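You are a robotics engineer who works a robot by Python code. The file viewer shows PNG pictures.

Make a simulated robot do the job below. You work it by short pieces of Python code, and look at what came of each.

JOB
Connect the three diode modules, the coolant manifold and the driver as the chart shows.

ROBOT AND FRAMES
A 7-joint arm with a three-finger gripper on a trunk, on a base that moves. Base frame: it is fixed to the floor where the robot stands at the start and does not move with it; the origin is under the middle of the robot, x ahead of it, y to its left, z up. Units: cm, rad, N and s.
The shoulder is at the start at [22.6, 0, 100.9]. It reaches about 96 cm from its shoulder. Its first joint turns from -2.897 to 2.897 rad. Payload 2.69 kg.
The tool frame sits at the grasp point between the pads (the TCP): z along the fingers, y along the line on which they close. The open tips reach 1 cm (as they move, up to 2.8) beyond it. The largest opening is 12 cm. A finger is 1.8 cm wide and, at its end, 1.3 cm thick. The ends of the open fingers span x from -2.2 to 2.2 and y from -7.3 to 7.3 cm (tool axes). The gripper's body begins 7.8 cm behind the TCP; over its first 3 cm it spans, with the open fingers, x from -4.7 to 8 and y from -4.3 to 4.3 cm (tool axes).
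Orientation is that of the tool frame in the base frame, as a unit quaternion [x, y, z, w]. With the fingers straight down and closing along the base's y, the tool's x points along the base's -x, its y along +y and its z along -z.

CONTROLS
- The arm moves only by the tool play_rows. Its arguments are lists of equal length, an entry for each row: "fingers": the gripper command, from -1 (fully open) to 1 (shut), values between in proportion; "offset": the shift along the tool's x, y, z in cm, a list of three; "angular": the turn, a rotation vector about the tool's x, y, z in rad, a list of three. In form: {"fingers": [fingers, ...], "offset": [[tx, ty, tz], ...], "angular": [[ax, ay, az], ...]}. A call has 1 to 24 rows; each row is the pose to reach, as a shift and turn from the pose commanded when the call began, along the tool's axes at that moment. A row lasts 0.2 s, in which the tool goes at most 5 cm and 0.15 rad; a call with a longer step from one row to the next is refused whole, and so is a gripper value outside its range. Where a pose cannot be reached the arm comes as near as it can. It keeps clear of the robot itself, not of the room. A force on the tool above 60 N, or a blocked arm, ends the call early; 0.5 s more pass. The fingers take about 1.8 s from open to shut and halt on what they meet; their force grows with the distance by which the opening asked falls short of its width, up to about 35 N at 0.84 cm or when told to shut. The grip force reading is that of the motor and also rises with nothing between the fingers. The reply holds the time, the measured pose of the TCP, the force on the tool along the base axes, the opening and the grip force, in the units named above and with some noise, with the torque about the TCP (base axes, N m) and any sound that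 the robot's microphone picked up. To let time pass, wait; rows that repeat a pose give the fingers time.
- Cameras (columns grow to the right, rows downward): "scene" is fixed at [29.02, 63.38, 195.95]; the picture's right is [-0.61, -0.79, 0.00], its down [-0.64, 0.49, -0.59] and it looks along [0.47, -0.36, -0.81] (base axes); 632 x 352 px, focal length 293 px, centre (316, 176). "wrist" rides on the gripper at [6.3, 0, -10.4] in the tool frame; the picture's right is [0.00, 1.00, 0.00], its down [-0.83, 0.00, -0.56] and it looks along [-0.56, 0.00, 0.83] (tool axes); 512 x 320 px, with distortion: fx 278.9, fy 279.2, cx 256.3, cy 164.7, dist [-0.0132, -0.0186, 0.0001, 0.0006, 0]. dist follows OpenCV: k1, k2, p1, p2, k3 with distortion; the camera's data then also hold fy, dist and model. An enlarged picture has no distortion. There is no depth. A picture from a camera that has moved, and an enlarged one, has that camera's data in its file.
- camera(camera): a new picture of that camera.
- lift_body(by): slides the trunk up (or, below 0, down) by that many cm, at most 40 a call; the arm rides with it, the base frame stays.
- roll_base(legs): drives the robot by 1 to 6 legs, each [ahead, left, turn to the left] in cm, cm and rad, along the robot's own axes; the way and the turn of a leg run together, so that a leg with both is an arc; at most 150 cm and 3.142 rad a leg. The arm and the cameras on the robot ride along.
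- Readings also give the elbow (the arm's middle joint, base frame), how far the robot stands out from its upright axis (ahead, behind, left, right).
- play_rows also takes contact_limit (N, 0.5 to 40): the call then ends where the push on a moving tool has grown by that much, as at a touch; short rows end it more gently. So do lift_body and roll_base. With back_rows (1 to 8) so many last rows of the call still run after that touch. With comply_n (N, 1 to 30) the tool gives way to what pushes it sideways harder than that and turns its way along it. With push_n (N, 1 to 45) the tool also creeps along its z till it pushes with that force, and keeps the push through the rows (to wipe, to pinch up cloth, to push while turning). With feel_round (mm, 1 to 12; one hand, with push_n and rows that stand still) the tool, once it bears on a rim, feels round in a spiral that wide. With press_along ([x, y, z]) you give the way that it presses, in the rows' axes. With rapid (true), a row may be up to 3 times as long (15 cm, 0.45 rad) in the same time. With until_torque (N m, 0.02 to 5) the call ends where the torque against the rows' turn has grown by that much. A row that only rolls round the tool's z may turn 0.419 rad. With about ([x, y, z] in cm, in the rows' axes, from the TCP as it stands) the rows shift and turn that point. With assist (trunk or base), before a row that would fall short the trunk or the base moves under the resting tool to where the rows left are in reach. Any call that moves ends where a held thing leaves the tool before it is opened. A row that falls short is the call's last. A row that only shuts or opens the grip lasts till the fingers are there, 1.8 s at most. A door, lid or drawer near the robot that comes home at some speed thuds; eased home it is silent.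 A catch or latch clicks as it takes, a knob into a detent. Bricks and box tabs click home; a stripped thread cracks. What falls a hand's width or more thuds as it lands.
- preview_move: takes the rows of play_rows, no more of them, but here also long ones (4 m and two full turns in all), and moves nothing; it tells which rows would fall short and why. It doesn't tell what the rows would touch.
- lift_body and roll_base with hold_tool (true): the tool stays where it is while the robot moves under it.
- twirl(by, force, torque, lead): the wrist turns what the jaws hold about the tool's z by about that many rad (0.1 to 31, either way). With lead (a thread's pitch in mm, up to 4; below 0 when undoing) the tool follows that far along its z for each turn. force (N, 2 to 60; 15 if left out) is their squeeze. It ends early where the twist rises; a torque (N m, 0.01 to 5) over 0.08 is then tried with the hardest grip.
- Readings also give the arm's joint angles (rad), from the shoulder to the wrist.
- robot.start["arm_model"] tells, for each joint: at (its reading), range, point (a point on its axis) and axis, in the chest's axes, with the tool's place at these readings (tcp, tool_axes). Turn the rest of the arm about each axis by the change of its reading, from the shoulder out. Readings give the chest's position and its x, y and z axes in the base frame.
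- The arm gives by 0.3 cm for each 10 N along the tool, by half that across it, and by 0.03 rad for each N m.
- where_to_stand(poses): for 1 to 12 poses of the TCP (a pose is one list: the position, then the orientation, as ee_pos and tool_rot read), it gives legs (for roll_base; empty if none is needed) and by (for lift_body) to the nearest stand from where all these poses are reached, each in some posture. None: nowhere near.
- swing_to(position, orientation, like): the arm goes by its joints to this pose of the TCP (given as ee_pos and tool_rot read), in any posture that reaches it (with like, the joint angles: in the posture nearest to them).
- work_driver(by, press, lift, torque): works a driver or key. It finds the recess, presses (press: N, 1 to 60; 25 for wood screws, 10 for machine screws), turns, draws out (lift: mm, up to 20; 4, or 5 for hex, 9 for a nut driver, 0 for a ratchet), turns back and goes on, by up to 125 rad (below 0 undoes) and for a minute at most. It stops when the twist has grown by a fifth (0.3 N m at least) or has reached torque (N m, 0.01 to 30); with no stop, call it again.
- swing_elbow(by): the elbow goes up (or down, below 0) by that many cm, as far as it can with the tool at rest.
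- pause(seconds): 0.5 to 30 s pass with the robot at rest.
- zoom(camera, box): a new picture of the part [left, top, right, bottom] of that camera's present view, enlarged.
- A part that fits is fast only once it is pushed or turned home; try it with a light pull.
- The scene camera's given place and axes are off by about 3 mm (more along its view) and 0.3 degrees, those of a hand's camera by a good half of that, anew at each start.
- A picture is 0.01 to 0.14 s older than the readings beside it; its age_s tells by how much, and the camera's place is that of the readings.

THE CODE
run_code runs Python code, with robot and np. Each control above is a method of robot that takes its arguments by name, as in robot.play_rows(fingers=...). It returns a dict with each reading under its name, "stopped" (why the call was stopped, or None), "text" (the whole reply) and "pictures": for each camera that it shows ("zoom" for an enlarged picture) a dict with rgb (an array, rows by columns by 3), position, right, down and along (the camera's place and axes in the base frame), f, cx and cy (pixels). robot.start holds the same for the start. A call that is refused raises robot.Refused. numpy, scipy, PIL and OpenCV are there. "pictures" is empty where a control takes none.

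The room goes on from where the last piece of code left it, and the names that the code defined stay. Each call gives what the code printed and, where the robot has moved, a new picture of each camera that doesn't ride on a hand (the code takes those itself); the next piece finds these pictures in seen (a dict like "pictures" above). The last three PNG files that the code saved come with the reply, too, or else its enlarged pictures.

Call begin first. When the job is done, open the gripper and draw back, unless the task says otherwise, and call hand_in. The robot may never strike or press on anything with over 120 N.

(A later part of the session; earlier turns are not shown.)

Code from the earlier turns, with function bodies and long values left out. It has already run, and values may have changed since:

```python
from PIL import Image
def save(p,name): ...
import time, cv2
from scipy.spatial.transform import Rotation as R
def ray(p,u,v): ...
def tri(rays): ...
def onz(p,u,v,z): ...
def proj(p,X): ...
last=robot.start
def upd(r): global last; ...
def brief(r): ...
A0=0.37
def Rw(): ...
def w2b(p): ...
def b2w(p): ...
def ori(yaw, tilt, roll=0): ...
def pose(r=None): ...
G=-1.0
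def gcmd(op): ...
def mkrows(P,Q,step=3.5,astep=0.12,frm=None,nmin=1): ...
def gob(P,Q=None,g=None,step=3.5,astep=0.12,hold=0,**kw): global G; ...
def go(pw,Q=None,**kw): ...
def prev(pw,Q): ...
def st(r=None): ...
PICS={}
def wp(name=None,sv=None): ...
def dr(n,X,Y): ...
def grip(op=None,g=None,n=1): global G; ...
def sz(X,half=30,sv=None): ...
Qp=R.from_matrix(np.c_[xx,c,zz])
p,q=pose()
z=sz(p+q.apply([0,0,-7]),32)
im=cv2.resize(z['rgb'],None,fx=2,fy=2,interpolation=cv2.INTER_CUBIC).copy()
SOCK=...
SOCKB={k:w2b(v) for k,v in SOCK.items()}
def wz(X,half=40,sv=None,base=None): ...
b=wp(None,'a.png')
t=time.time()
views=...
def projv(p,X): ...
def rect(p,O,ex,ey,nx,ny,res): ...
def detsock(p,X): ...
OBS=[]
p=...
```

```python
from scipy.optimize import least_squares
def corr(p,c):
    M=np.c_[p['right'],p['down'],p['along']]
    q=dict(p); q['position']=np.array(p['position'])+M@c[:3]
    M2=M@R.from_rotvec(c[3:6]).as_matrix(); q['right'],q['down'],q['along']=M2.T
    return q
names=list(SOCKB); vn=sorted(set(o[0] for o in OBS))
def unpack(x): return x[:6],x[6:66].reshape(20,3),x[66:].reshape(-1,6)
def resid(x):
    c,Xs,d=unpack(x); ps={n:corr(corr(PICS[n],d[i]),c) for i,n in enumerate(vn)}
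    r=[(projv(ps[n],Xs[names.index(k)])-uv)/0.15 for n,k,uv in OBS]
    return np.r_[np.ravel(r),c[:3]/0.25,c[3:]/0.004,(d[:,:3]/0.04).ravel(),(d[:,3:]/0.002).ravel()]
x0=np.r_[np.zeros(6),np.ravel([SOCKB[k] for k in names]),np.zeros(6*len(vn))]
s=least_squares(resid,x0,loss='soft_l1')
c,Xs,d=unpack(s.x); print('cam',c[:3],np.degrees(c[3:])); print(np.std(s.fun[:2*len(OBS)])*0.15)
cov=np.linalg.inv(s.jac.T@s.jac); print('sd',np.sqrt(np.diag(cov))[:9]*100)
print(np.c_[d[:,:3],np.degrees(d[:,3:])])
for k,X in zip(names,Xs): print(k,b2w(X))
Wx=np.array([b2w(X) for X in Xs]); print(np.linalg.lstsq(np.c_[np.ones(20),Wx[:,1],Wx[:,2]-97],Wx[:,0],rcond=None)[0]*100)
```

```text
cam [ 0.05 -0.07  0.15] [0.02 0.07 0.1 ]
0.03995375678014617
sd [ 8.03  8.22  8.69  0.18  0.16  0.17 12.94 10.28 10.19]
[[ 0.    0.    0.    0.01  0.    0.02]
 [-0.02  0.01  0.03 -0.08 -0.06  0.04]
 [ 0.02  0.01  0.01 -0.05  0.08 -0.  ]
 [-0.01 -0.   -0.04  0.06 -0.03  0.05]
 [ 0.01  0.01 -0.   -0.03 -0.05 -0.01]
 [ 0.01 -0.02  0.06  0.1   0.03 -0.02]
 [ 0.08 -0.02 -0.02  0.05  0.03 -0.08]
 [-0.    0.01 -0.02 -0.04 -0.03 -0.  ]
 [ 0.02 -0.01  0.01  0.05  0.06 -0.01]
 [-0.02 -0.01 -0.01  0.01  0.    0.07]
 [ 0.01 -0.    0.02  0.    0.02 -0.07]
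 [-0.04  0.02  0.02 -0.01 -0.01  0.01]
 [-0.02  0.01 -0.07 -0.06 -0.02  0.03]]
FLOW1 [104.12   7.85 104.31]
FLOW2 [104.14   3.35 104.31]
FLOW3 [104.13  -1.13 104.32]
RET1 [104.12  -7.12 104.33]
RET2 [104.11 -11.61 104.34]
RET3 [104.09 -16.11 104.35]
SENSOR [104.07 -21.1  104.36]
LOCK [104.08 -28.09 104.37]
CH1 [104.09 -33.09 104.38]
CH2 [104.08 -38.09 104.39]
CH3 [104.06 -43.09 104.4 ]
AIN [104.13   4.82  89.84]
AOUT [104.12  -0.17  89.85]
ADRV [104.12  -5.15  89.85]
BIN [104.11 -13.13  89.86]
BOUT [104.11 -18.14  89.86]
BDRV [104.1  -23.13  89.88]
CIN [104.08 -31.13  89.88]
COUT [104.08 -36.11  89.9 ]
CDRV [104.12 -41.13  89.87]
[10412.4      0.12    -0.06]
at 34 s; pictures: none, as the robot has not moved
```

```python
CAMC=c.copy(); SOCKB={k:X.copy() for k,X in zip(names,Xs)}; SOCK={k:b2w(X) for k,X in SOCKB.items()}
def wp(name=None,sv=None):
    p=corr(robot.camera(camera='wrist')['pictures']['wrist'],CAMC); p['tool']=pose()
    if name: PICS[name]=p
    if sv: Image.fromarray(p['rgb'][::-1,::-1]).resize((1024,640),Image.LANCZOS).save(sv)
    return p
def wz(X,half=40,sv=None,base=None):
    base=base or wp()
    c=proj(base,X); hx=half*1.6
    c=np.array([np.clip(c[0],hx,512-hx),np.clip(c[1],half,320-half)])
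    z=corr(robot.zoom(camera='wrist',box=[float(c[0]-hx),float(c[1]-half),float(c[0]+hx),float(c[1]+half)])['pictures']['zoom'],CAMC); z['tool']=pose()
    if sv: Image.fromarray(z['rgb'][::-1,::-1]).resize((1024,640),Image.LANCZOS).save(sv)
    return z
ZT=85.2
def ortho(p,uc,vc,du,dv,res,z=None):
    z=ZT+0.6 if z is None else z
    return rect(p,w2b([uc,vc,z]),w2b([0,-1,0]),w2b([-1,0,0]),int(dv/res),int(du/res),res)
def grid(im,uc,vc,res,step=5):
    im=np.ascontiguousarray(im); h,w=im.shape[:2]
    for v in range(-100,60,step):
        x=int(round((vc-v)/res+(w-1)/2))
        if 0<=x<w:
            cv2.putText(im,str(v),(x-10,12),0,0.4,(255,255,255),1)
            for u in range(40,130,step):
                y=int(round((uc-u)/res+(h-1)/2)); cv2.drawMarker(im,(x,y),(255,255,255),0,5,1)
    for u in range(40,130,step):
        y=int(round((uc-u)/res+(h-1)/2)); cv2.putText(im,str(u),(0,y+4),0,0.4,(255,255,255),1)
    return im
for i,v in enumerate([12,-16,-44]):
    go([76,v,112],ori(0,-15),hold=2); st(); p=wp('t%d'%i)
    Image.fromarray(grid(ortho(p,81,v,50,60,0.05),81,v,0.05)).save('abc'[i]+'.png')
```

```text
t 36.6 w [ 76.2   11.16 111.98] yaw -0.1 tilt -13.7 roll 0.2 Fw [ 0.24 -0.2   0.2 ] open 11.96 gf 0.0 q [ 0.18  2.16 -1.45  1.13 -0.83  2.01 -1.98] elb [ 63. -16. 121.]
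t 37.9 w [ 75.98  -2.36 111.58] yaw -0.2 tilt -14.0 roll 0.6 Fw [ 0.25 -1.28 -0.6 ] open 11.96 gf 0.0 q [ 0.58  2.15 -1.32  1.37 -0.8   2.01 -2.11] elb [ 60. -28. 121.]
t 38.7 w [ 75.97  -5.83 111.3 ] yaw -0.4 tilt -14.0 roll 0.7 Fw [-0.1   0.57 -0.3 ] open 11.96 gf 0.0 q [ 0.68  2.15 -1.3   1.41 -0.8   2.02 -2.16] elb [ 58. -31. 121.]
at 39 s; pictures: scene, a.png, b.png, c.png
```

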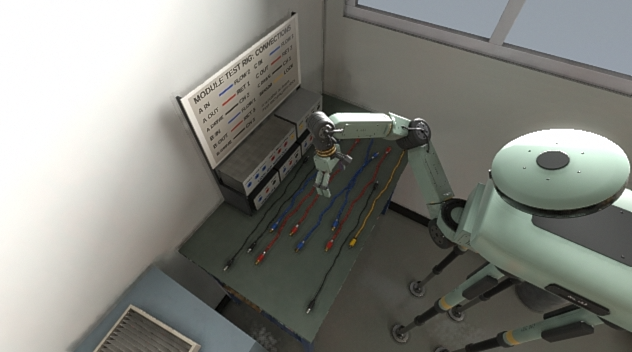

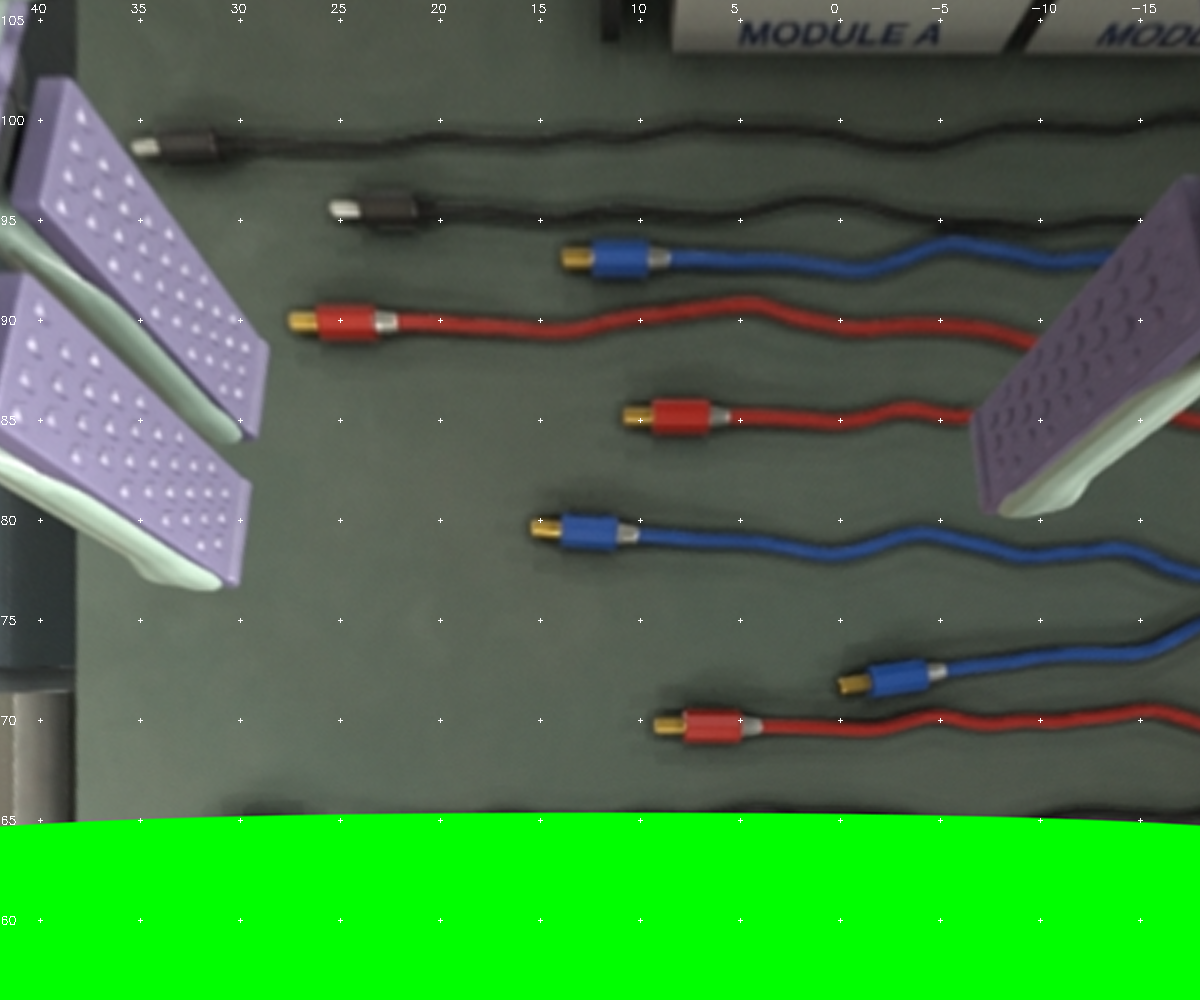

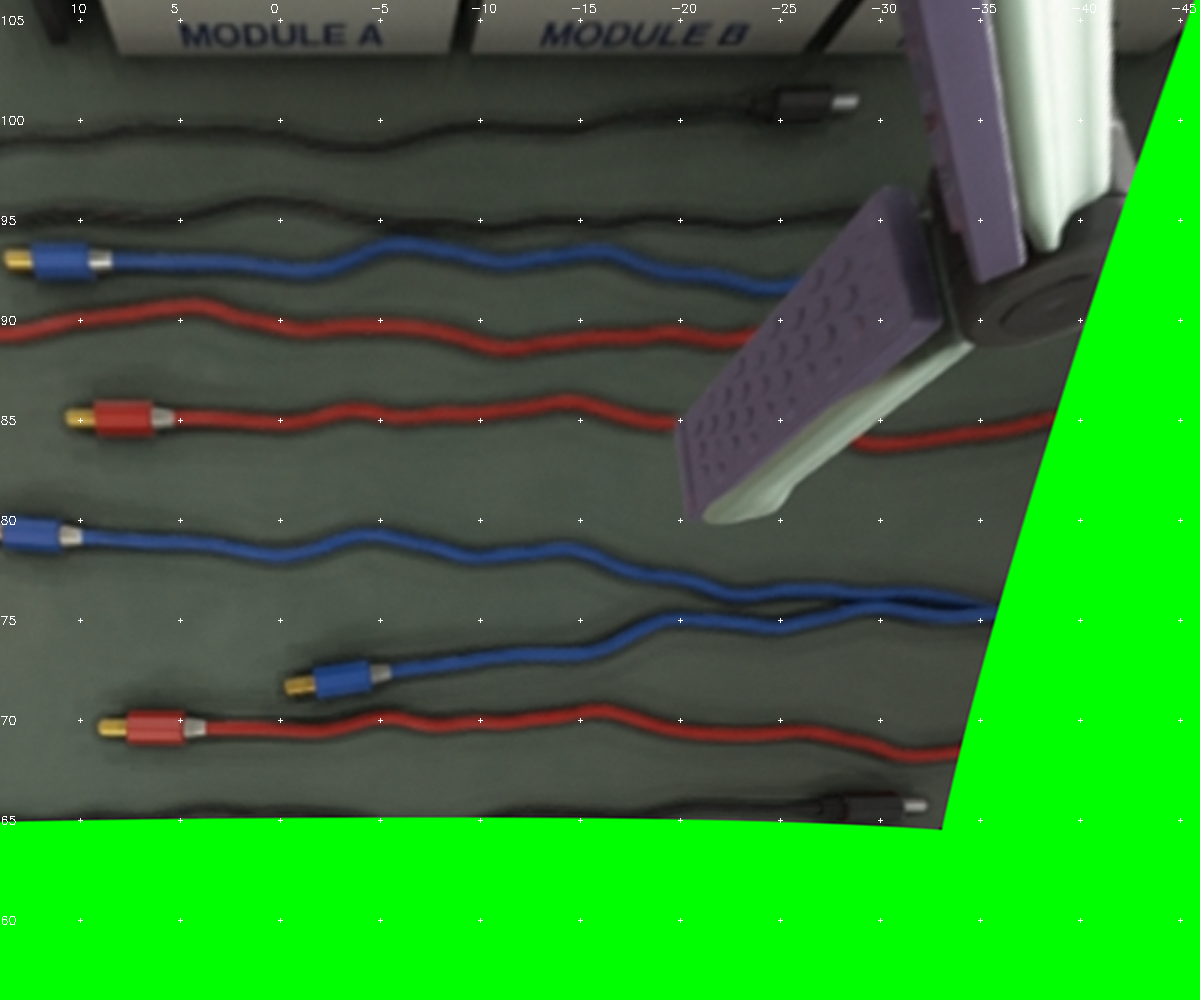

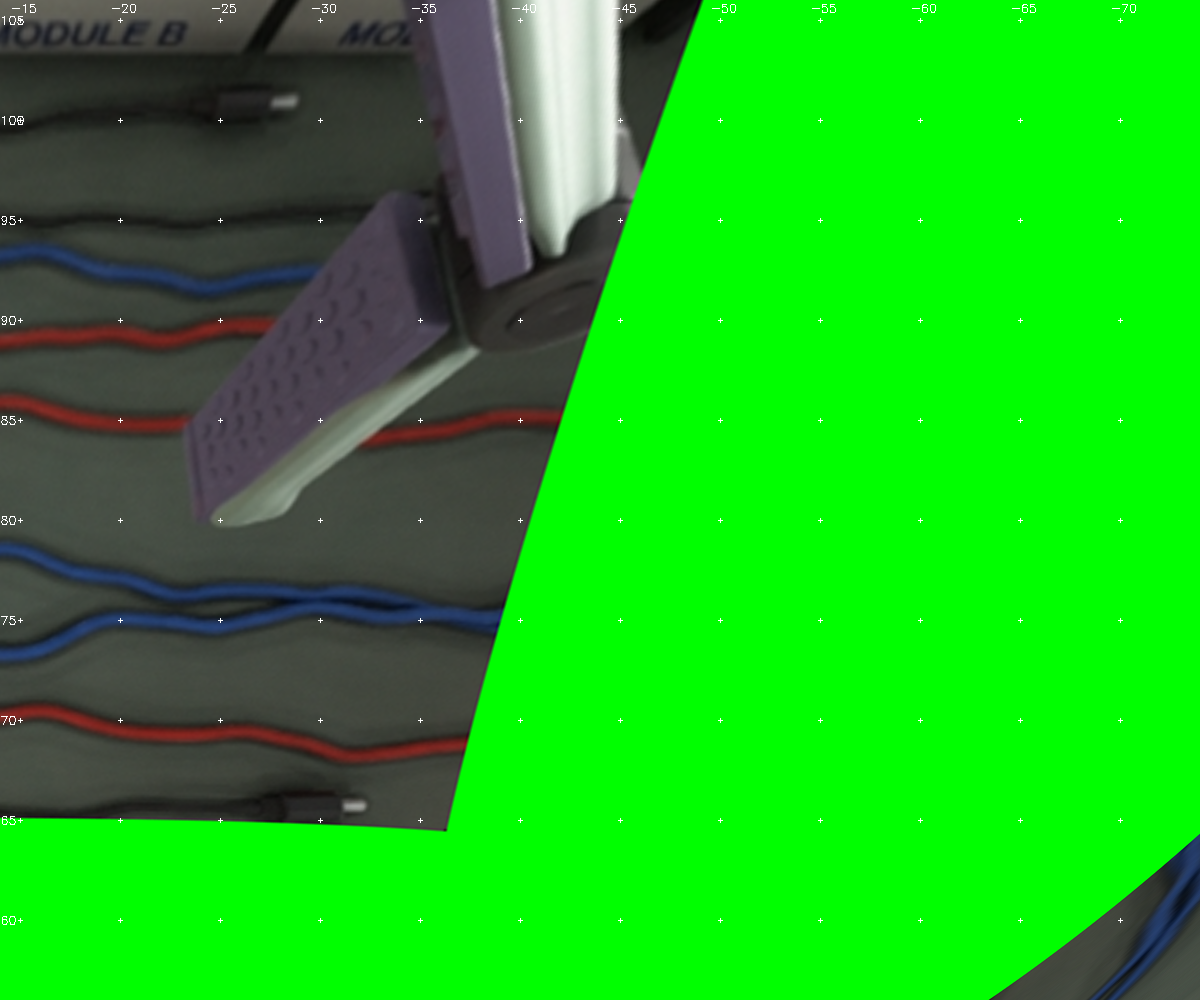

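```python
print(last['text']); print(last.keys())
def gob(P,Q=None,g=None,step=3.5,astep=0.12,hold=0,chk=True,**kw):
    global G
    if g is not None: G=g
    if Q is None: Q=pose()[1]
    for it in range(4):
        o,a=mkrows(P,Q,step,astep)
        o+= [o[-1]]*hold; a+=[a[-1]]*hold
        more=len(o)>24
        o=o[:24];a=a[:24]
        r=upd(robot.play_rows(fingers=[G]*len(o),offset=o,angular=a,**kw))
        if r['stopped'] or not more: break
    p,q=pose(); e=np.linalg.norm(p-P); ea=np.degrees((q.inv()*Q).magnitude())
    if r['stopped']: print('STOP:',r['stopped'])
    if chk and (r['stopped'] or e>0.7 or ea>2):
        st(); print(r['text']); raise RuntimeError('move short by %.2f cm %.1f deg'%(e,ea))
    return r
go([74,-6,104],ori(0,0))
r=upd(robot.lift_body(by=2.6)); st(); print(r['trunk travel left (down, up)'])
go([72,-44,106],ori(0,0),hold=2); st(); p=wp('t3')
Image.fromarray(grid(ortho(p,81,-44,50,60,0.05),81,-44,0.05)).save('a.png')
```

```text
clock: 38.7
ee_pos: [72.94, 22.04, 111.3]
tool_rot: [-0.18, 0.976, -0.016, -0.121]
contact_force: [-0.3, 0.5, -0.3]
wrist_torque: [-0.01, 0.0, 0.04]
opening: 11.96
gripper_force: 0.0
joint angles: [0.677, 2.147, -1.304, 1.407, -0.796, 2.018, -2.159]
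elbow: [65.5, -7.43, 121.24]
out of reach, approached as far as the arm can: row 2 (row 2: joint 2, 6 at its end (1 is at the shoulder); short by 3.5 cm and 0.017 rad)
joints allow a turn about the tool's z of: [5.061, -0.698]
trunk travel left (down, up): [-58.6, 2.7]
robot x, y, heading: [15.11, -9.88, 0.371]
stands out: [76.9, 30.6, 30.6, 30.6]
chest position: [26.93, -5.29, 100.89]
chest axes: [[0.9324, 0.3615, 0.0001], [-0.3615, 0.9324, 0.0003], [0.0, -0.0003, 1.0]]
dict_keys(['stopped', 'text', 'clock', 'ee_pos', 'tool_rot', 'contact_force', 'wrist_torque', 'opening', 'gripper_force', 'joint angles', 'elbow', 'out of reach, approached as far as the arm can', "joints allow a turn about the tool's z of", 'trunk travel left (down, up)', 'robot x, y, heading', 'stands out', 'chest position', 'chest axes', 'pictures'])
t 40.6 w [ 74.18  -6.09 106.73] yaw 0.4 tilt 0.1 roll -0.0 Fw [ 0.56 -0.22 -0.7 ] open 11.96 gf 0.0 q [ 0.83  2.   -1.17  1.82 -1.04  1.81 -2.  ] elb [ 57. -36. 120.]
[-61.2, 0.1]
t 43.5 w [ 71.7  -43.9  105.83] yaw -0.2 tilt -0.1 roll -0.1 Fw [-0.22 -0.02 -0.2 ] open 11.96 gf 0.1 q [ 1.5   1.88 -1.18  1.61 -1.23  1.93 -2.91] elb [ 39. -48. 116.]
at 43 s; pictures: scene, a.png
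```

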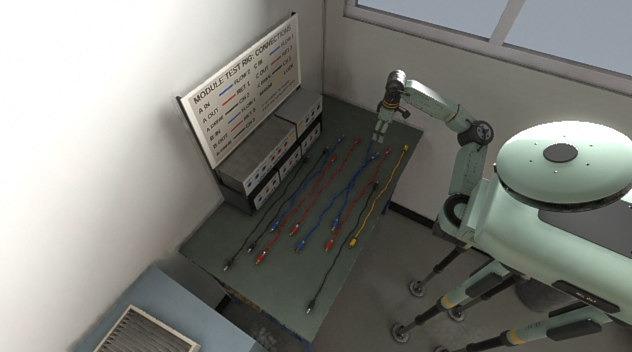

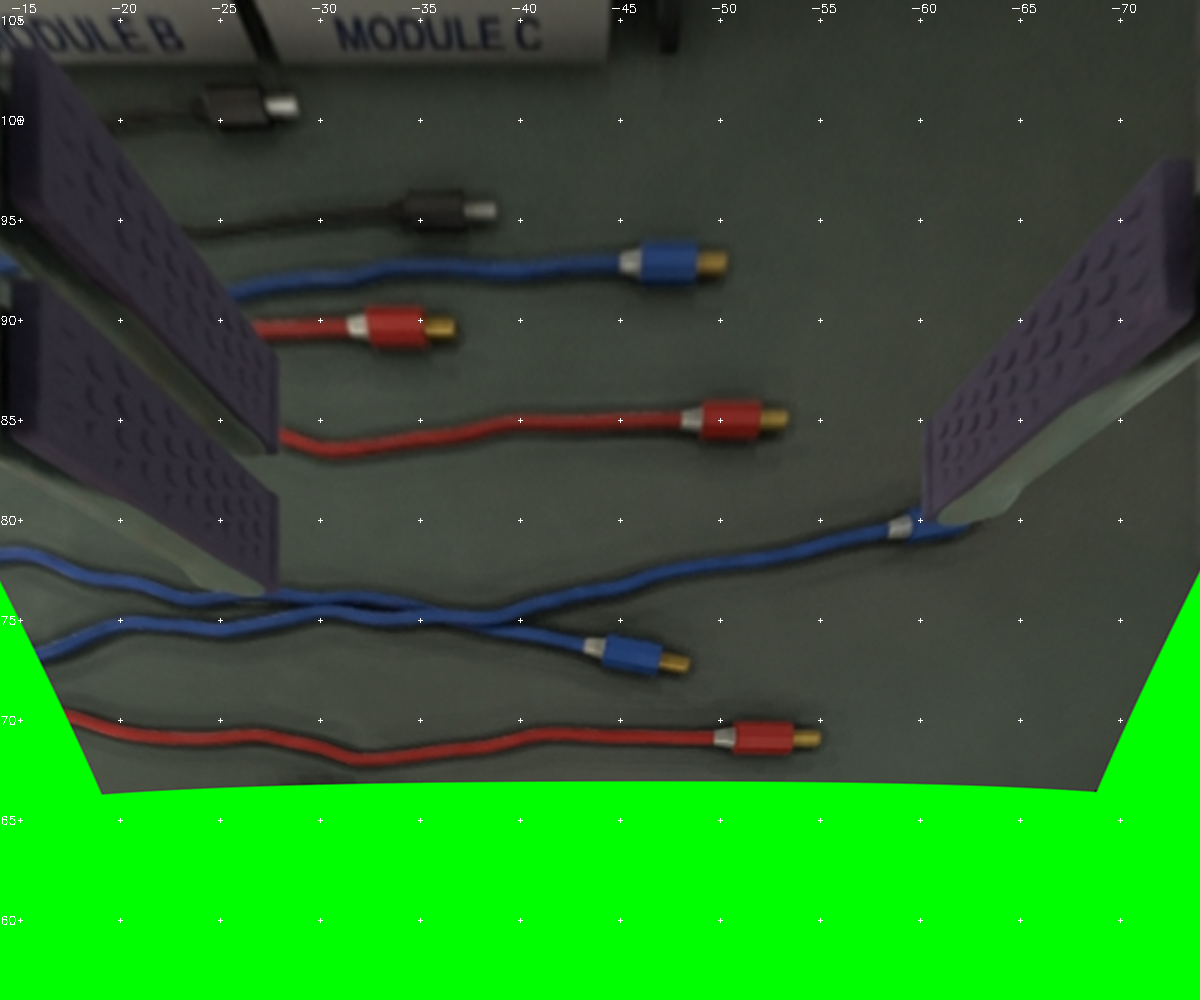

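```python
print(prev([88,-33,95],ori(-90,12)))
go([85,-33,100],ori(-45,6)); go([91,-33,93],ori(-90,12),hold=2); st()
b=wp(None,'a.png')
z1=wz(w2b([89.6,-34,86]),50,'b.png',b); z2=wz(w2b([95.5,-36,86]),50,'c.png',b)
```

```text
every row is in reach
t 47.4 w [ 91.01 -33.05  93.17] yaw -89.7 tilt 12.0 roll 0.3 Fw [ 0.06 -0.13 -0.4 ] open 11.96 gf 0.1 q [ 0.92  1.92 -1.66  1.35 -1.41  1.64 -1.17] elb [ 57. -40. 115.]
at 47 s; pictures: scene, a.png, b.png, c.png
```

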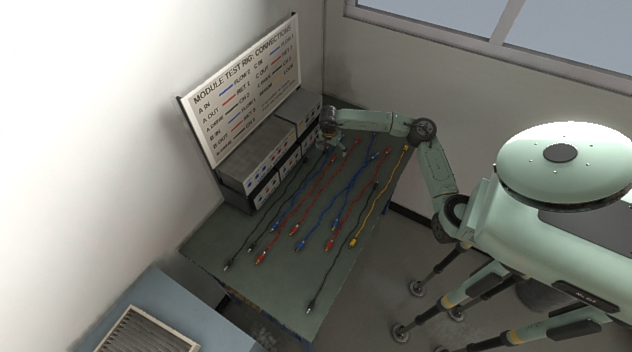

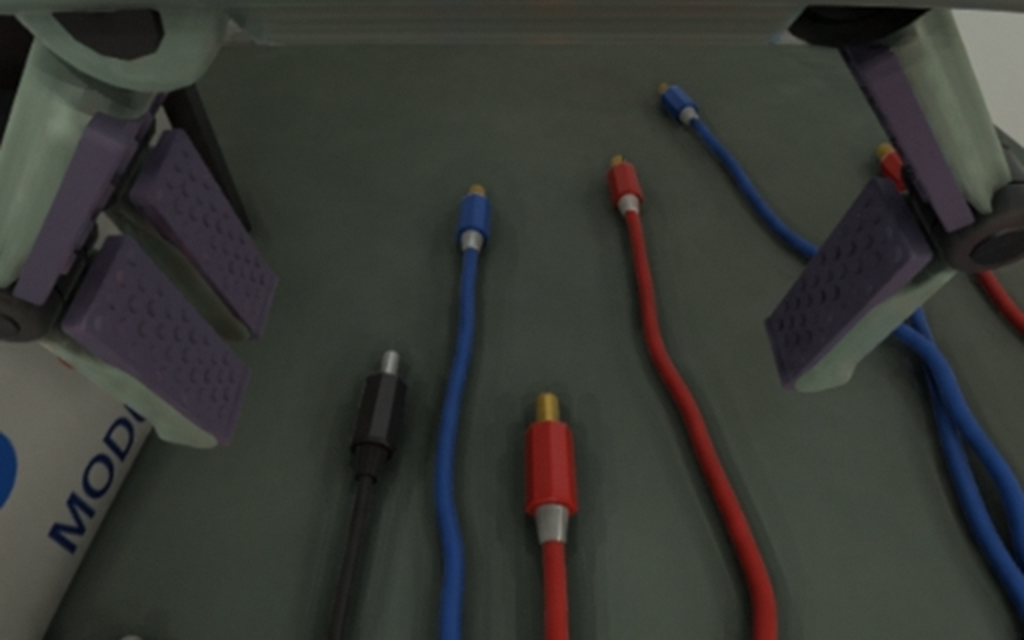

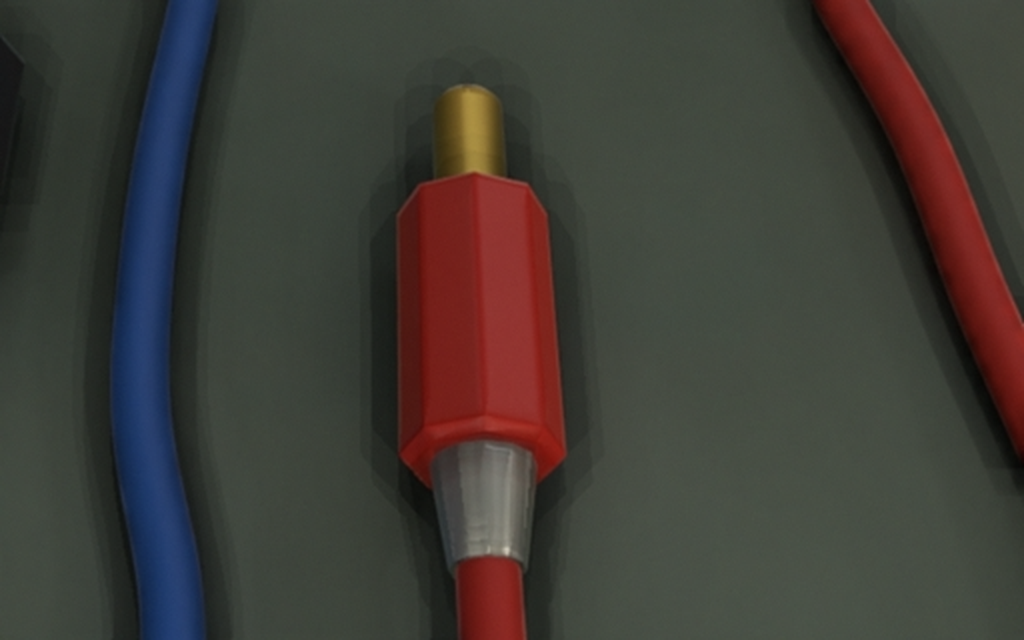

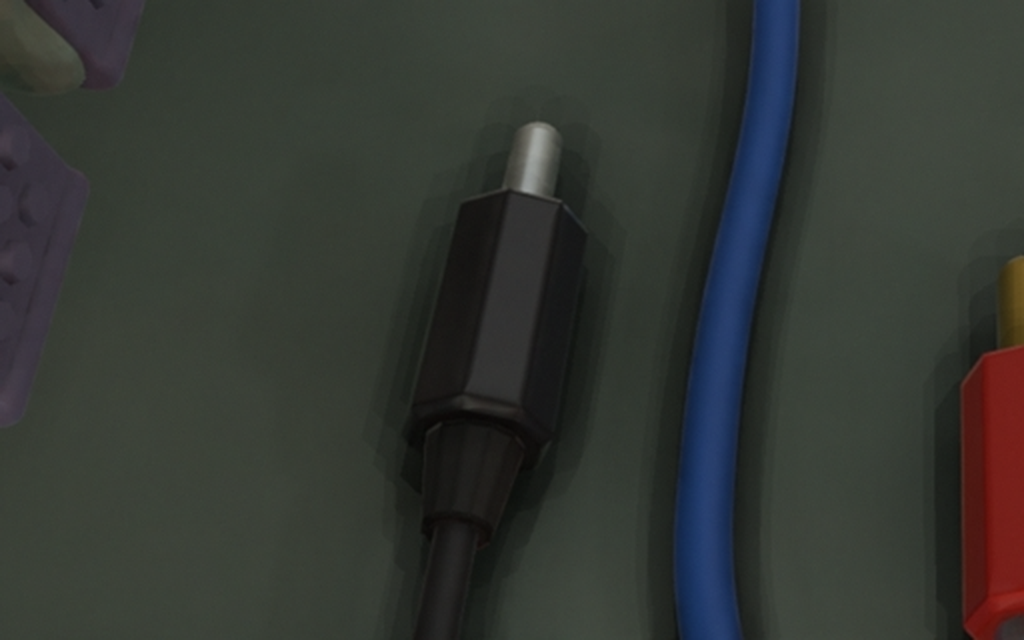

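```python
PICS['z1']=z1; PICS['z2']=z2
go([88,-35,95],ori(0,12),hold=2); st()
b=wp(None,'a.png')
PICS['z3']=wz(w2b([89.6,-34,86]),50,'b.png',b); PICS['z4']=wz(w2b([95.5,-36,86]),50,'c.png',b)
```

```text
t 50.7 w [ 87.88 -34.97  94.96] yaw -0.1 tilt 11.8 roll 0.0 Fw [-0.49  0.94  0.4 ] open 11.96 gf 0.1 q [ 1.2   1.81 -1.44  1.57 -1.41  1.5  -2.74] elb [ 49. -46. 113.]
at 51 s; pictures: scene, a.png, b.png, c.png
```

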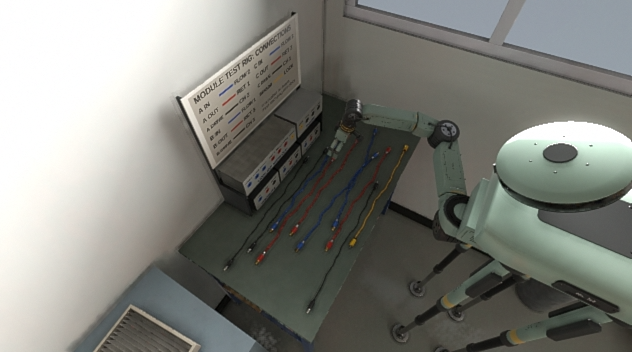

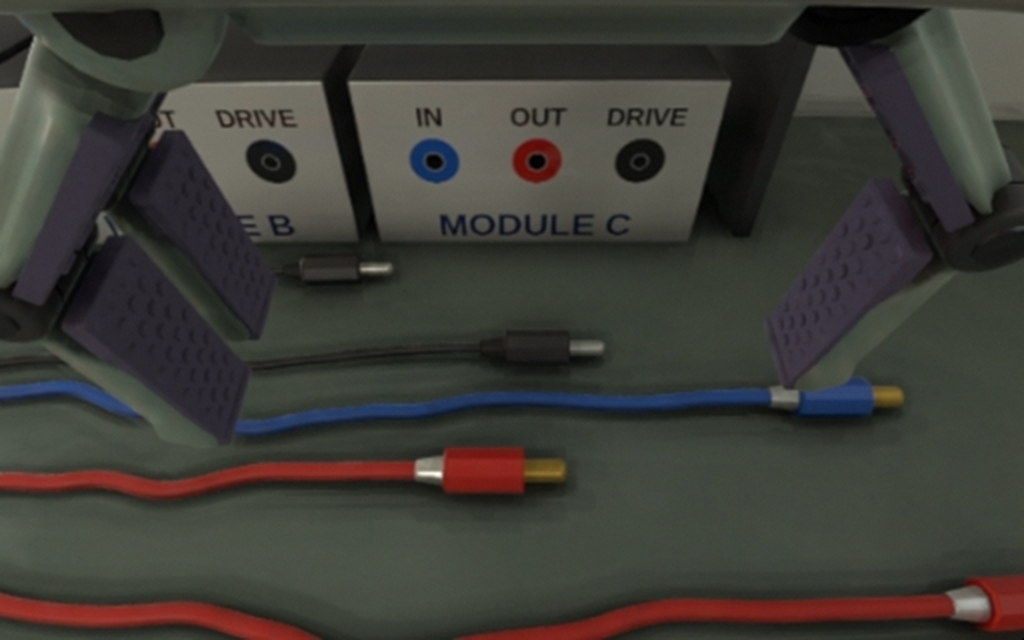

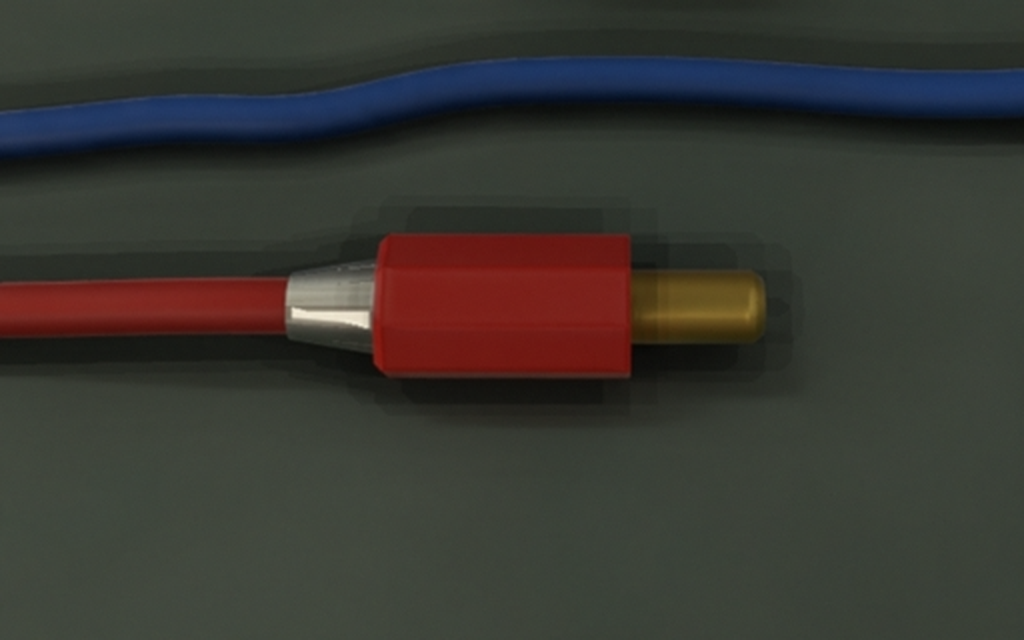

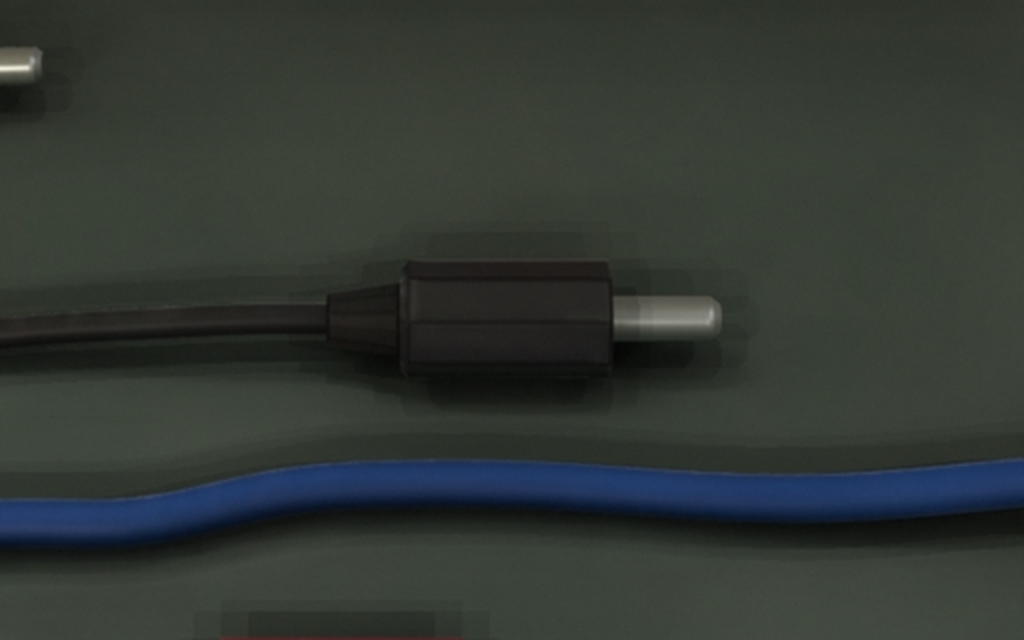

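```python
for k,o in {'r_ftop':{'z1':(474,171),'z3':(631,267)},'r_btop':{'z1':(484,416),'z3':(386,267)},'r_left':{'z1':(397,214),'z3':(630,235)},'k_ftop':{'z2':(511,189),'z4':(612,279)},'k_btop':{'z2':(465,394),'z4':(410,279)}}.items():
    X,e=tri([dr(n,*uv) for n,uv in o.items()]); print(k,b2w(X),e)
def dz(n,X,Y,z): 
    o,d=dr(n,X,Y); return b2w(o+d*(z-o[2])/d[2])
for X,Y in [(766,307),(630,307),(374,306),(286,306)]: print(dz('z3',X,Y,85.9))
for X,Y in [(722,318),(612,318),(402,318),(328,318)]: print(dz('z4',X,Y,85.9))
def dia(n,X,Y1,Y2,z):
    p=PICS[n]; P=w2b(dz(n,X,(Y1+Y2)/2,z)); a=dr(n,X,Y1)[1]; b=dr(n,X,Y2)[1]
    return np.arccos(a@b)*np.linalg.norm(P-p['position'])
print(dia('z3',600,235,378,85.9),dia('z3',700,270,344,85.9),dia('z3',200,279,335,85.9),dia('z4',600,261,376,85.9),dia('z4',660,296,342,85.9),dia('z4',300,302,337,85.9))
go([80,-47,92],ori(0,0),g=gcmd(1.6),hold=4); go([81.3,-44,89],ori(-90,0),hold=2); st(); wp(None,'a.png')
```

```text
r_ftop [ 89.92 -35.32  86.57] [0.03, 0.03]
r_btop [ 89.93 -32.65  86.55] [0.03, 0.03]
r_left [ 90.72 -35.3   85.86] [0.01, 0.01]
k_ftop [ 95.67 -37.3   86.6 ] [0.01, 0.01]
k_btop [ 95.66 -34.66  86.61] [0.0, 0.0]
[ 89.8  -36.81  85.9 ]
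[ 89.79 -35.3   85.9 ]
[ 89.8  -32.46  85.9 ]
[ 89.79 -31.48  85.9 ]
[ 95.63 -38.82  85.9 ]
[ 95.62 -37.35  85.9 ]
[ 95.61 -34.54  85.9 ]
[ 95.61 -33.55  85.9 ]
1.5245926291341498 0.7890026332729093 0.5981850270044402 1.5341535112572275 0.6136552811976441 0.46683898963555376
t 55.9 w [ 81.42 -44.16  89.2 ] yaw -90.0 tilt -0.1 roll -0.2 Fw [-0.42 -0.8   0.7 ] open 1.55 gf 0.1 q [ 1.31  1.83 -1.62  1.5  -1.3   1.55 -1.38] elb [ 45. -48. 113.]
at 56 s; pictures: scene, a.png
```

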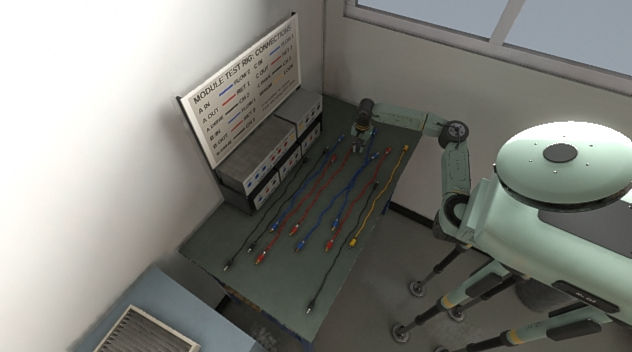

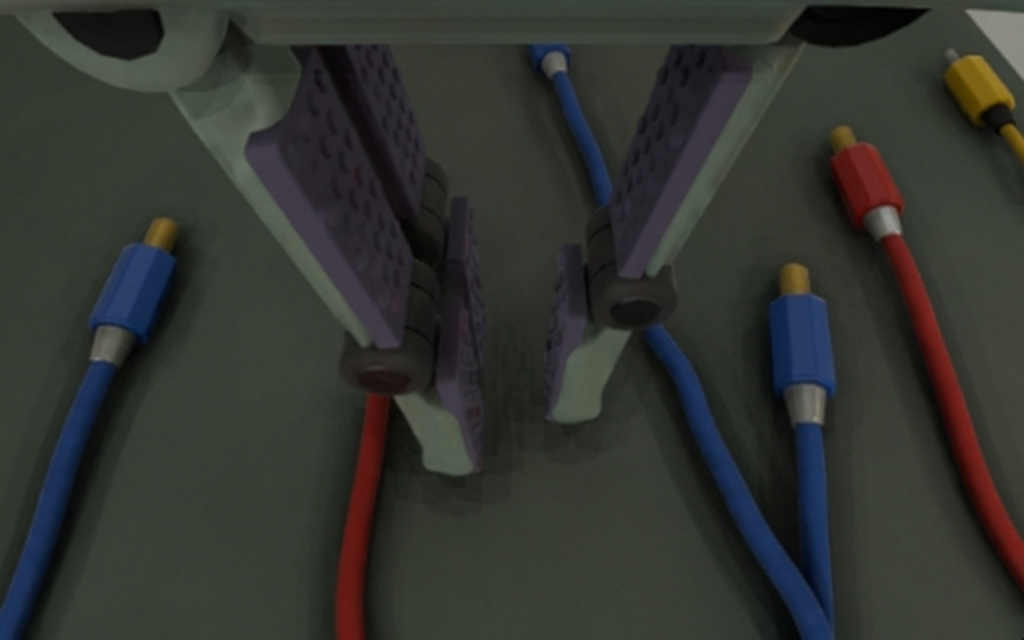

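```python
def W(): return b2w(pose()[0])
r=go([81.3,-44,86.5],ori(-90,0),step=0.15,contact_limit=3,chk=False); st(); print(r['text'])
r=upd(robot.pause(seconds=0.6)); st()
go([81.3,-44,89],ori(-90,12),hold=1); st()
r=go([81.3,-44,86.5],ori(-90,12),step=0.15,contact_limit=3,chk=False); st()
r=upd(robot.pause(seconds=0.6)); st()
wp(None,'a.png')
go([81.3,-44,92],ori(-90,12)); st()
```

```text
STOP: stopped in row 11: the force on the tool changed by as much as was asked; the commanded pose now lies on the row's line, as far along as the tool got
t 58.7 w [ 81.27 -44.08  87.77] yaw -90.0 tilt -0.1 roll -0.2 Fw [0.11 0.28 0.  ] open 1.55 gf 0.0 q [ 1.31  1.82 -1.63  1.51 -1.32  1.53 -1.38] elb [ 46. -48. 112.]
clock: 58.7
ee_pos: [91.71, -11.71, 87.77]
tool_rot: [0.565, 0.825, -0.001, -0.002]
contact_force: [0.0, 0.3, 0.0]
wrist_torque: [-0.02, 0.0, 0.01]
opening: 1.55
gripper_force: 0.0
joint angles: [1.311, 1.819, -1.632, 1.513, -1.316, 1.529, -1.381]
elbow: [59.69, -28.06, 112.2]
joints allow a turn about the tool's z of: [3.665, -1.571]
trunk travel left (down, up): [-61.1, 0.2]
robot x, y, heading: [15.11, -9.89, 0.371]
stands out: [75.3, 30.6, 30.6, 39.6]
chest position: [26.82, -5.42, 103.35]
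chest axes: [[0.9324, 0.3615, 0.0], [-0.3615, 0.9324, 0.0], [0.0, 0.0, 1.0]]
stopped in row 11: the force on the tool changed by as much as was asked; the commanded pose now lies on the row's line, as far along as the tool got
t 59.3 w [ 81.28 -44.08  87.77] yaw -90.0 tilt -0.1 roll -0.2 Fw [-0.83  1.18  0.7 ] open 1.55 gf 0.1 q [ 1.31  1.82 -1.63  1.51 -1.32  1.53 -1.38] elb [ 46. -48. 112.]
t 60.2 w [ 81.33 -44.07  89.09] yaw -90.0 tilt 11.9 roll 0.2 Fw [ 0.13  0.06 -0.2 ] open 1.55 gf 0.1 q [ 1.29  1.91 -1.67  1.62 -1.44  1.51 -1.25] elb [ 46. -47. 115.]
STOP: stopped in row 8: the force on the tool changed by as much as was asked; the commanded pose now lies on the row's line, as far along as the tool got
t 62.4 w [ 81.36 -43.92  88.2 ] yaw -90.1 tilt 11.9 roll 0.4 Fw [0.52 0.23 0.  ] open 1.55 gf 0.1 q [ 1.29  1.9  -1.68  1.63 -1.45  1.5  -1.25] elb [ 46. -47. 115.]
t 63.0 w [ 81.36 -43.92  88.2 ] yaw -90.1 tilt 11.9 roll 0.4 Fw [ 0.41 -0.05 -0.4 ] open 1.55 gf 0.1 q [ 1.29  1.9  -1.68  1.63 -1.45  1.5  -1.25] elb [ 46. -47. 115.]
t 63.8 w [ 81.29 -43.86  92.02] yaw -90.0 tilt 12.1 roll -0.0 Fw [ 0.96 -1.12  0.2 ] open 1.55 gf 0.0 q [ 1.29  1.92 -1.62  1.6  -1.42  1.58 -1.27] elb [ 46. -46. 116.]
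at 64 s; pictures: scene, a.png
```

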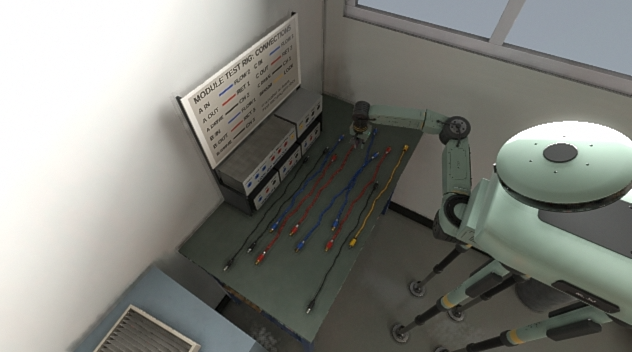

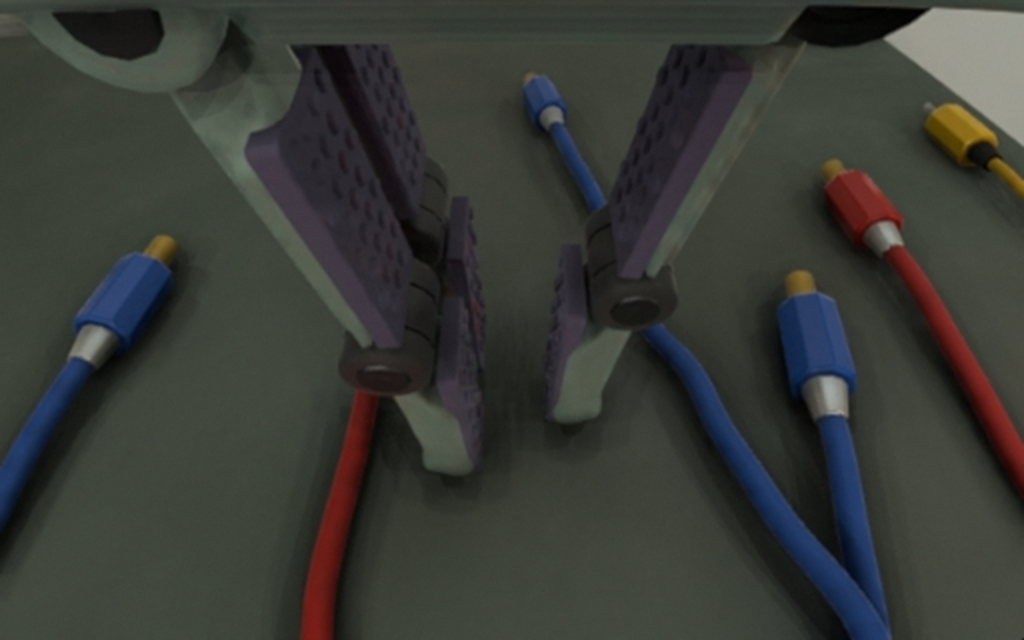

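```python
ZT=85.0
PIN={'h':(0.4,1.5),'k':(0.305,1.5),'y':(0.2,1.5)}
def pframe(x):
    return (R.from_euler('z',A0+np.radians(x[3]))*R.from_euler('y',np.radians(x[4]))*R.from_euler('x',np.radians(x[5]))).as_matrix()
def ringp(xx,r,n): 
    t=np.arange(n)*2*np.pi/n; return np.c_[np.full(n,xx),r*np.cos(t),r*np.sin(t)]
def parts(kind):
    r,L=PIN[kind]
    return [np.r_[ringp(0,r,32),ringp(L-0.13,r,32),ringp(L-0.04,r-0.045,32),ringp(L,r-0.13,32)],np.r_[ringp(0,0.8,8),ringp(-2.68,0.8,8),ringp(-2.8,0.68,8)],np.r_[ringp(-2.8,0.52,24),ringp(-3.8,0.36 if kind=='h' else 0.32,24)]]
def m2b(x,pts): return w2b(x[:3])+pts@pframe(x).T
def outline(p,x,kind,sp=0.08):
    ps=parts(kind); hs=[];out=[];nr=[];pid=[]
    for P3 in ps:
        uv=projv(p,m2b(x,P3)).astype(np.float32); idx=cv2.convexHull(uv,returnPoints=False)[:,0]; hs.append((uv,idx))
    sc=p['f']/np.linalg.norm(w2b(x[:3])-p['position'])
    for k,(uv,idx) in enumerate(hs):
        h=uv[idx]; cen=h.mean(0); acc=0
        for a,b in zip(idx,np.roll(idx,-1)):
            d=uv[b]-uv[a]; L=np.linalg.norm(d)
            if L<1e-6: continue
            n=np.array([d[1],-d[0]])/L
            while acc<L:
                t=acc/L; acc+=sp*sc*(0.5 if k==0 else 1); q=uv[a]+t*d
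                if any(cv2.pointPolygonTest(hs[j][0][hs[j][1]],(float(q[0]),float(q[1])),True)>-0.03*sc for j in range(k+1,3)): continue
                P=ps[k][a]*(1-t)+ps[k][b]*t
                out.append(P); nr.append(n); pid.append(k)
            acc-=L
    return np.array(out),np.array(nr),np.array(pid),sc
def prof(im,uv,n,ss):
    m=(uv[:,None,:]+n[:,None,:]*ss[None,:,None]-0.5).astype(np.float32)
    return cv2.remap(im,m[...,0],m[...,1],cv2.INTER_LINEAR,borderMode=cv2.BORDER_REPLICATE)
def prep(p,s): return cv2.GaussianBlur(np.sqrt(p['rgb'].astype(np.float32))*16,(0,0),s)
def coarse(p,x,kind,rng=0.8,yr=12):
    P,n,pid,sc=outline(p,x,kind,0.15); im=prep(p,max(0.8,0.05*sc)); best=(-1,x)
    ds=np.arange(-rng,rng+1e-6,0.08); du,dv=[a.ravel() for a in np.meshgrid(ds,ds)]
    D=np.c_[du,dv,0*du]@Rw().T
    for dy in np.arange(-yr,yr+0.1,3):
        y=np.array(x,float); y[3]+=dy; y[:3]+=Rw().T@((pframe(y)-pframe(x))@[1.4,0,0])
        P,n,pid,sc=outline(p,y,kind,0.15)
        uv=projv(p,m2b(y,P)[None]+D[:,None,:])-0.5; h=max(1,0.06*sc)
        a=(uv+n*h).astype(np.float32); b=(uv-n*h).astype(np.float32)
        g=np.linalg.norm(cv2.remap(im,a[...,0],a[...,1],1)-cv2.remap(im,b[...,0],b[...,1],1),axis=2)
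        s=np.sqrt(np.minimum(g,50)).mean(1); k=s.argmax()
        if s[k]>best[0]: y[0]+=du[k]; y[1]+=dv[k]; best=(s[k],y)
    return best[1]
def fit(p,x0,kind,sig,x=None,wins=(0.2,0.12,0.08,0.05,0.05),sel=None):
    x0=np.array(x0,float); x=np.array(x0 if x is None else x,float); sig=np.array(sig,float)
    for w in wins:
        P,n,pid,sc=outline(p,x,kind); 
        if sel is not None:
            m=sel(P,pid); P,n,pid=P[m],n[m],pid[m]
        im=prep(p,max(0.7,0.012*sc))
        uv=projv(p,m2b(x,P)); ss=np.arange(-max(w*sc,1.5)-1,max(w*sc,1.5)+1.01,0.25)
        pr=prof(im,uv,n,ss); g=np.linalg.norm(pr[:,8:]-pr[:,:-8],axis=2); s=ss[4:-4]
        k=(g*np.exp(-0.5*(s/(w*sc*1.2+1))**2)).argmax(1); gm=g[np.arange(len(k)),k]
        tgt=uv+n*s[k][:,None]; wt=np.clip(gm/20,0.05,1)*np.where(pid==2,0.5,1)
        def f(y):
            e=((projv(p,m2b(y,P))-tgt)*n).sum(1)/sc/0.02
            e=np.sign(e)*np.sqrt(np.log1p(e*e))
            return np.r_[e*wt*0.7,(y-x0)/sig]
        x=least_squares(f,x,x_scale=sig).x
    e=np.abs(((projv(p,m2b(x,P))-tgt)*n).sum(1))/sc
    return x,float(np.mean((e<0.03)&(gm>6)))
def overlay(p,x,kind,sv,extra=None,scale=2):
    im=cv2.resize(np.clip(255*(p['rgb']/255.)**0.75,0,255).astype(np.uint8),None,fx=scale,fy=scale,interpolation=cv2.INTER_CUBIC)
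    if x is not None:
        P,n,pid,sc=outline(p,x,kind,0.12)
        for q in projv(p,m2b(x,P))*scale: cv2.circle(im,(int(q[0]),int(q[1])),1,(0,255,0),-1)
    if extra is not None:
        for q in projv(p,np.array(extra))*scale: cv2.circle(im,(int(q[0]),int(q[1])),1,(0,255,255),-1)
    im=np.ascontiguousarray(im[::-1,::-1])
    if sv: Image.fromarray(im).save(sv)
    return im
TS=[1,1,0.02,15,1,30]
ims=[]
for n,x0,k in [('z1',[89.5,-35,85.8,-85,0,0],'h'),('z3',[89.5,-35,85.8,-85,0,0],'h'),('z2',[95.3,-37,85.8,-95,0,0],'k'),('z4',[95.3,-37,85.8,-95,0,0],'k')]:
    t=time.time(); x1=coarse(PICS[n],x0,k); x,q=fit(PICS[n],x1,k,TS); print(n,x1,x,q,time.time()-t)
    ims.append(overlay(PICS[n],x,k,None,scale=1))
Image.fromarray(np.vstack([np.hstack(ims[:2]),np.hstack(ims[2:])])).save('a.png')
```

```text
z1 [ 89.91 -35.33  85.8  -91.     0.     0.  ] [ 89.92 -35.32  85.79 -90.24   1.34   0.67] 0.9330357142857143 0.3317859172821045
z3 [ 89.83 -35.25  85.8  -91.     0.     0.  ] [ 89.86 -35.29  85.79 -89.61   0.65  -1.47] 0.9385245901639344 0.29587864875793457
z2 [ 95.69 -37.25  85.8  -89.     0.     0.  ] [ 95.7  -37.3   85.79 -89.42   0.78  -5.67] 0.7857142857142857 0.405775785446167
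z4 [ 95.69 -37.33  85.8  -89.     0.     0.  ] [ 95.71 -37.31  85.79 -89.84  -0.13  18.51] 0.8468468468468469 0.6247110366821289
at 64 s; pictures: a.png
```

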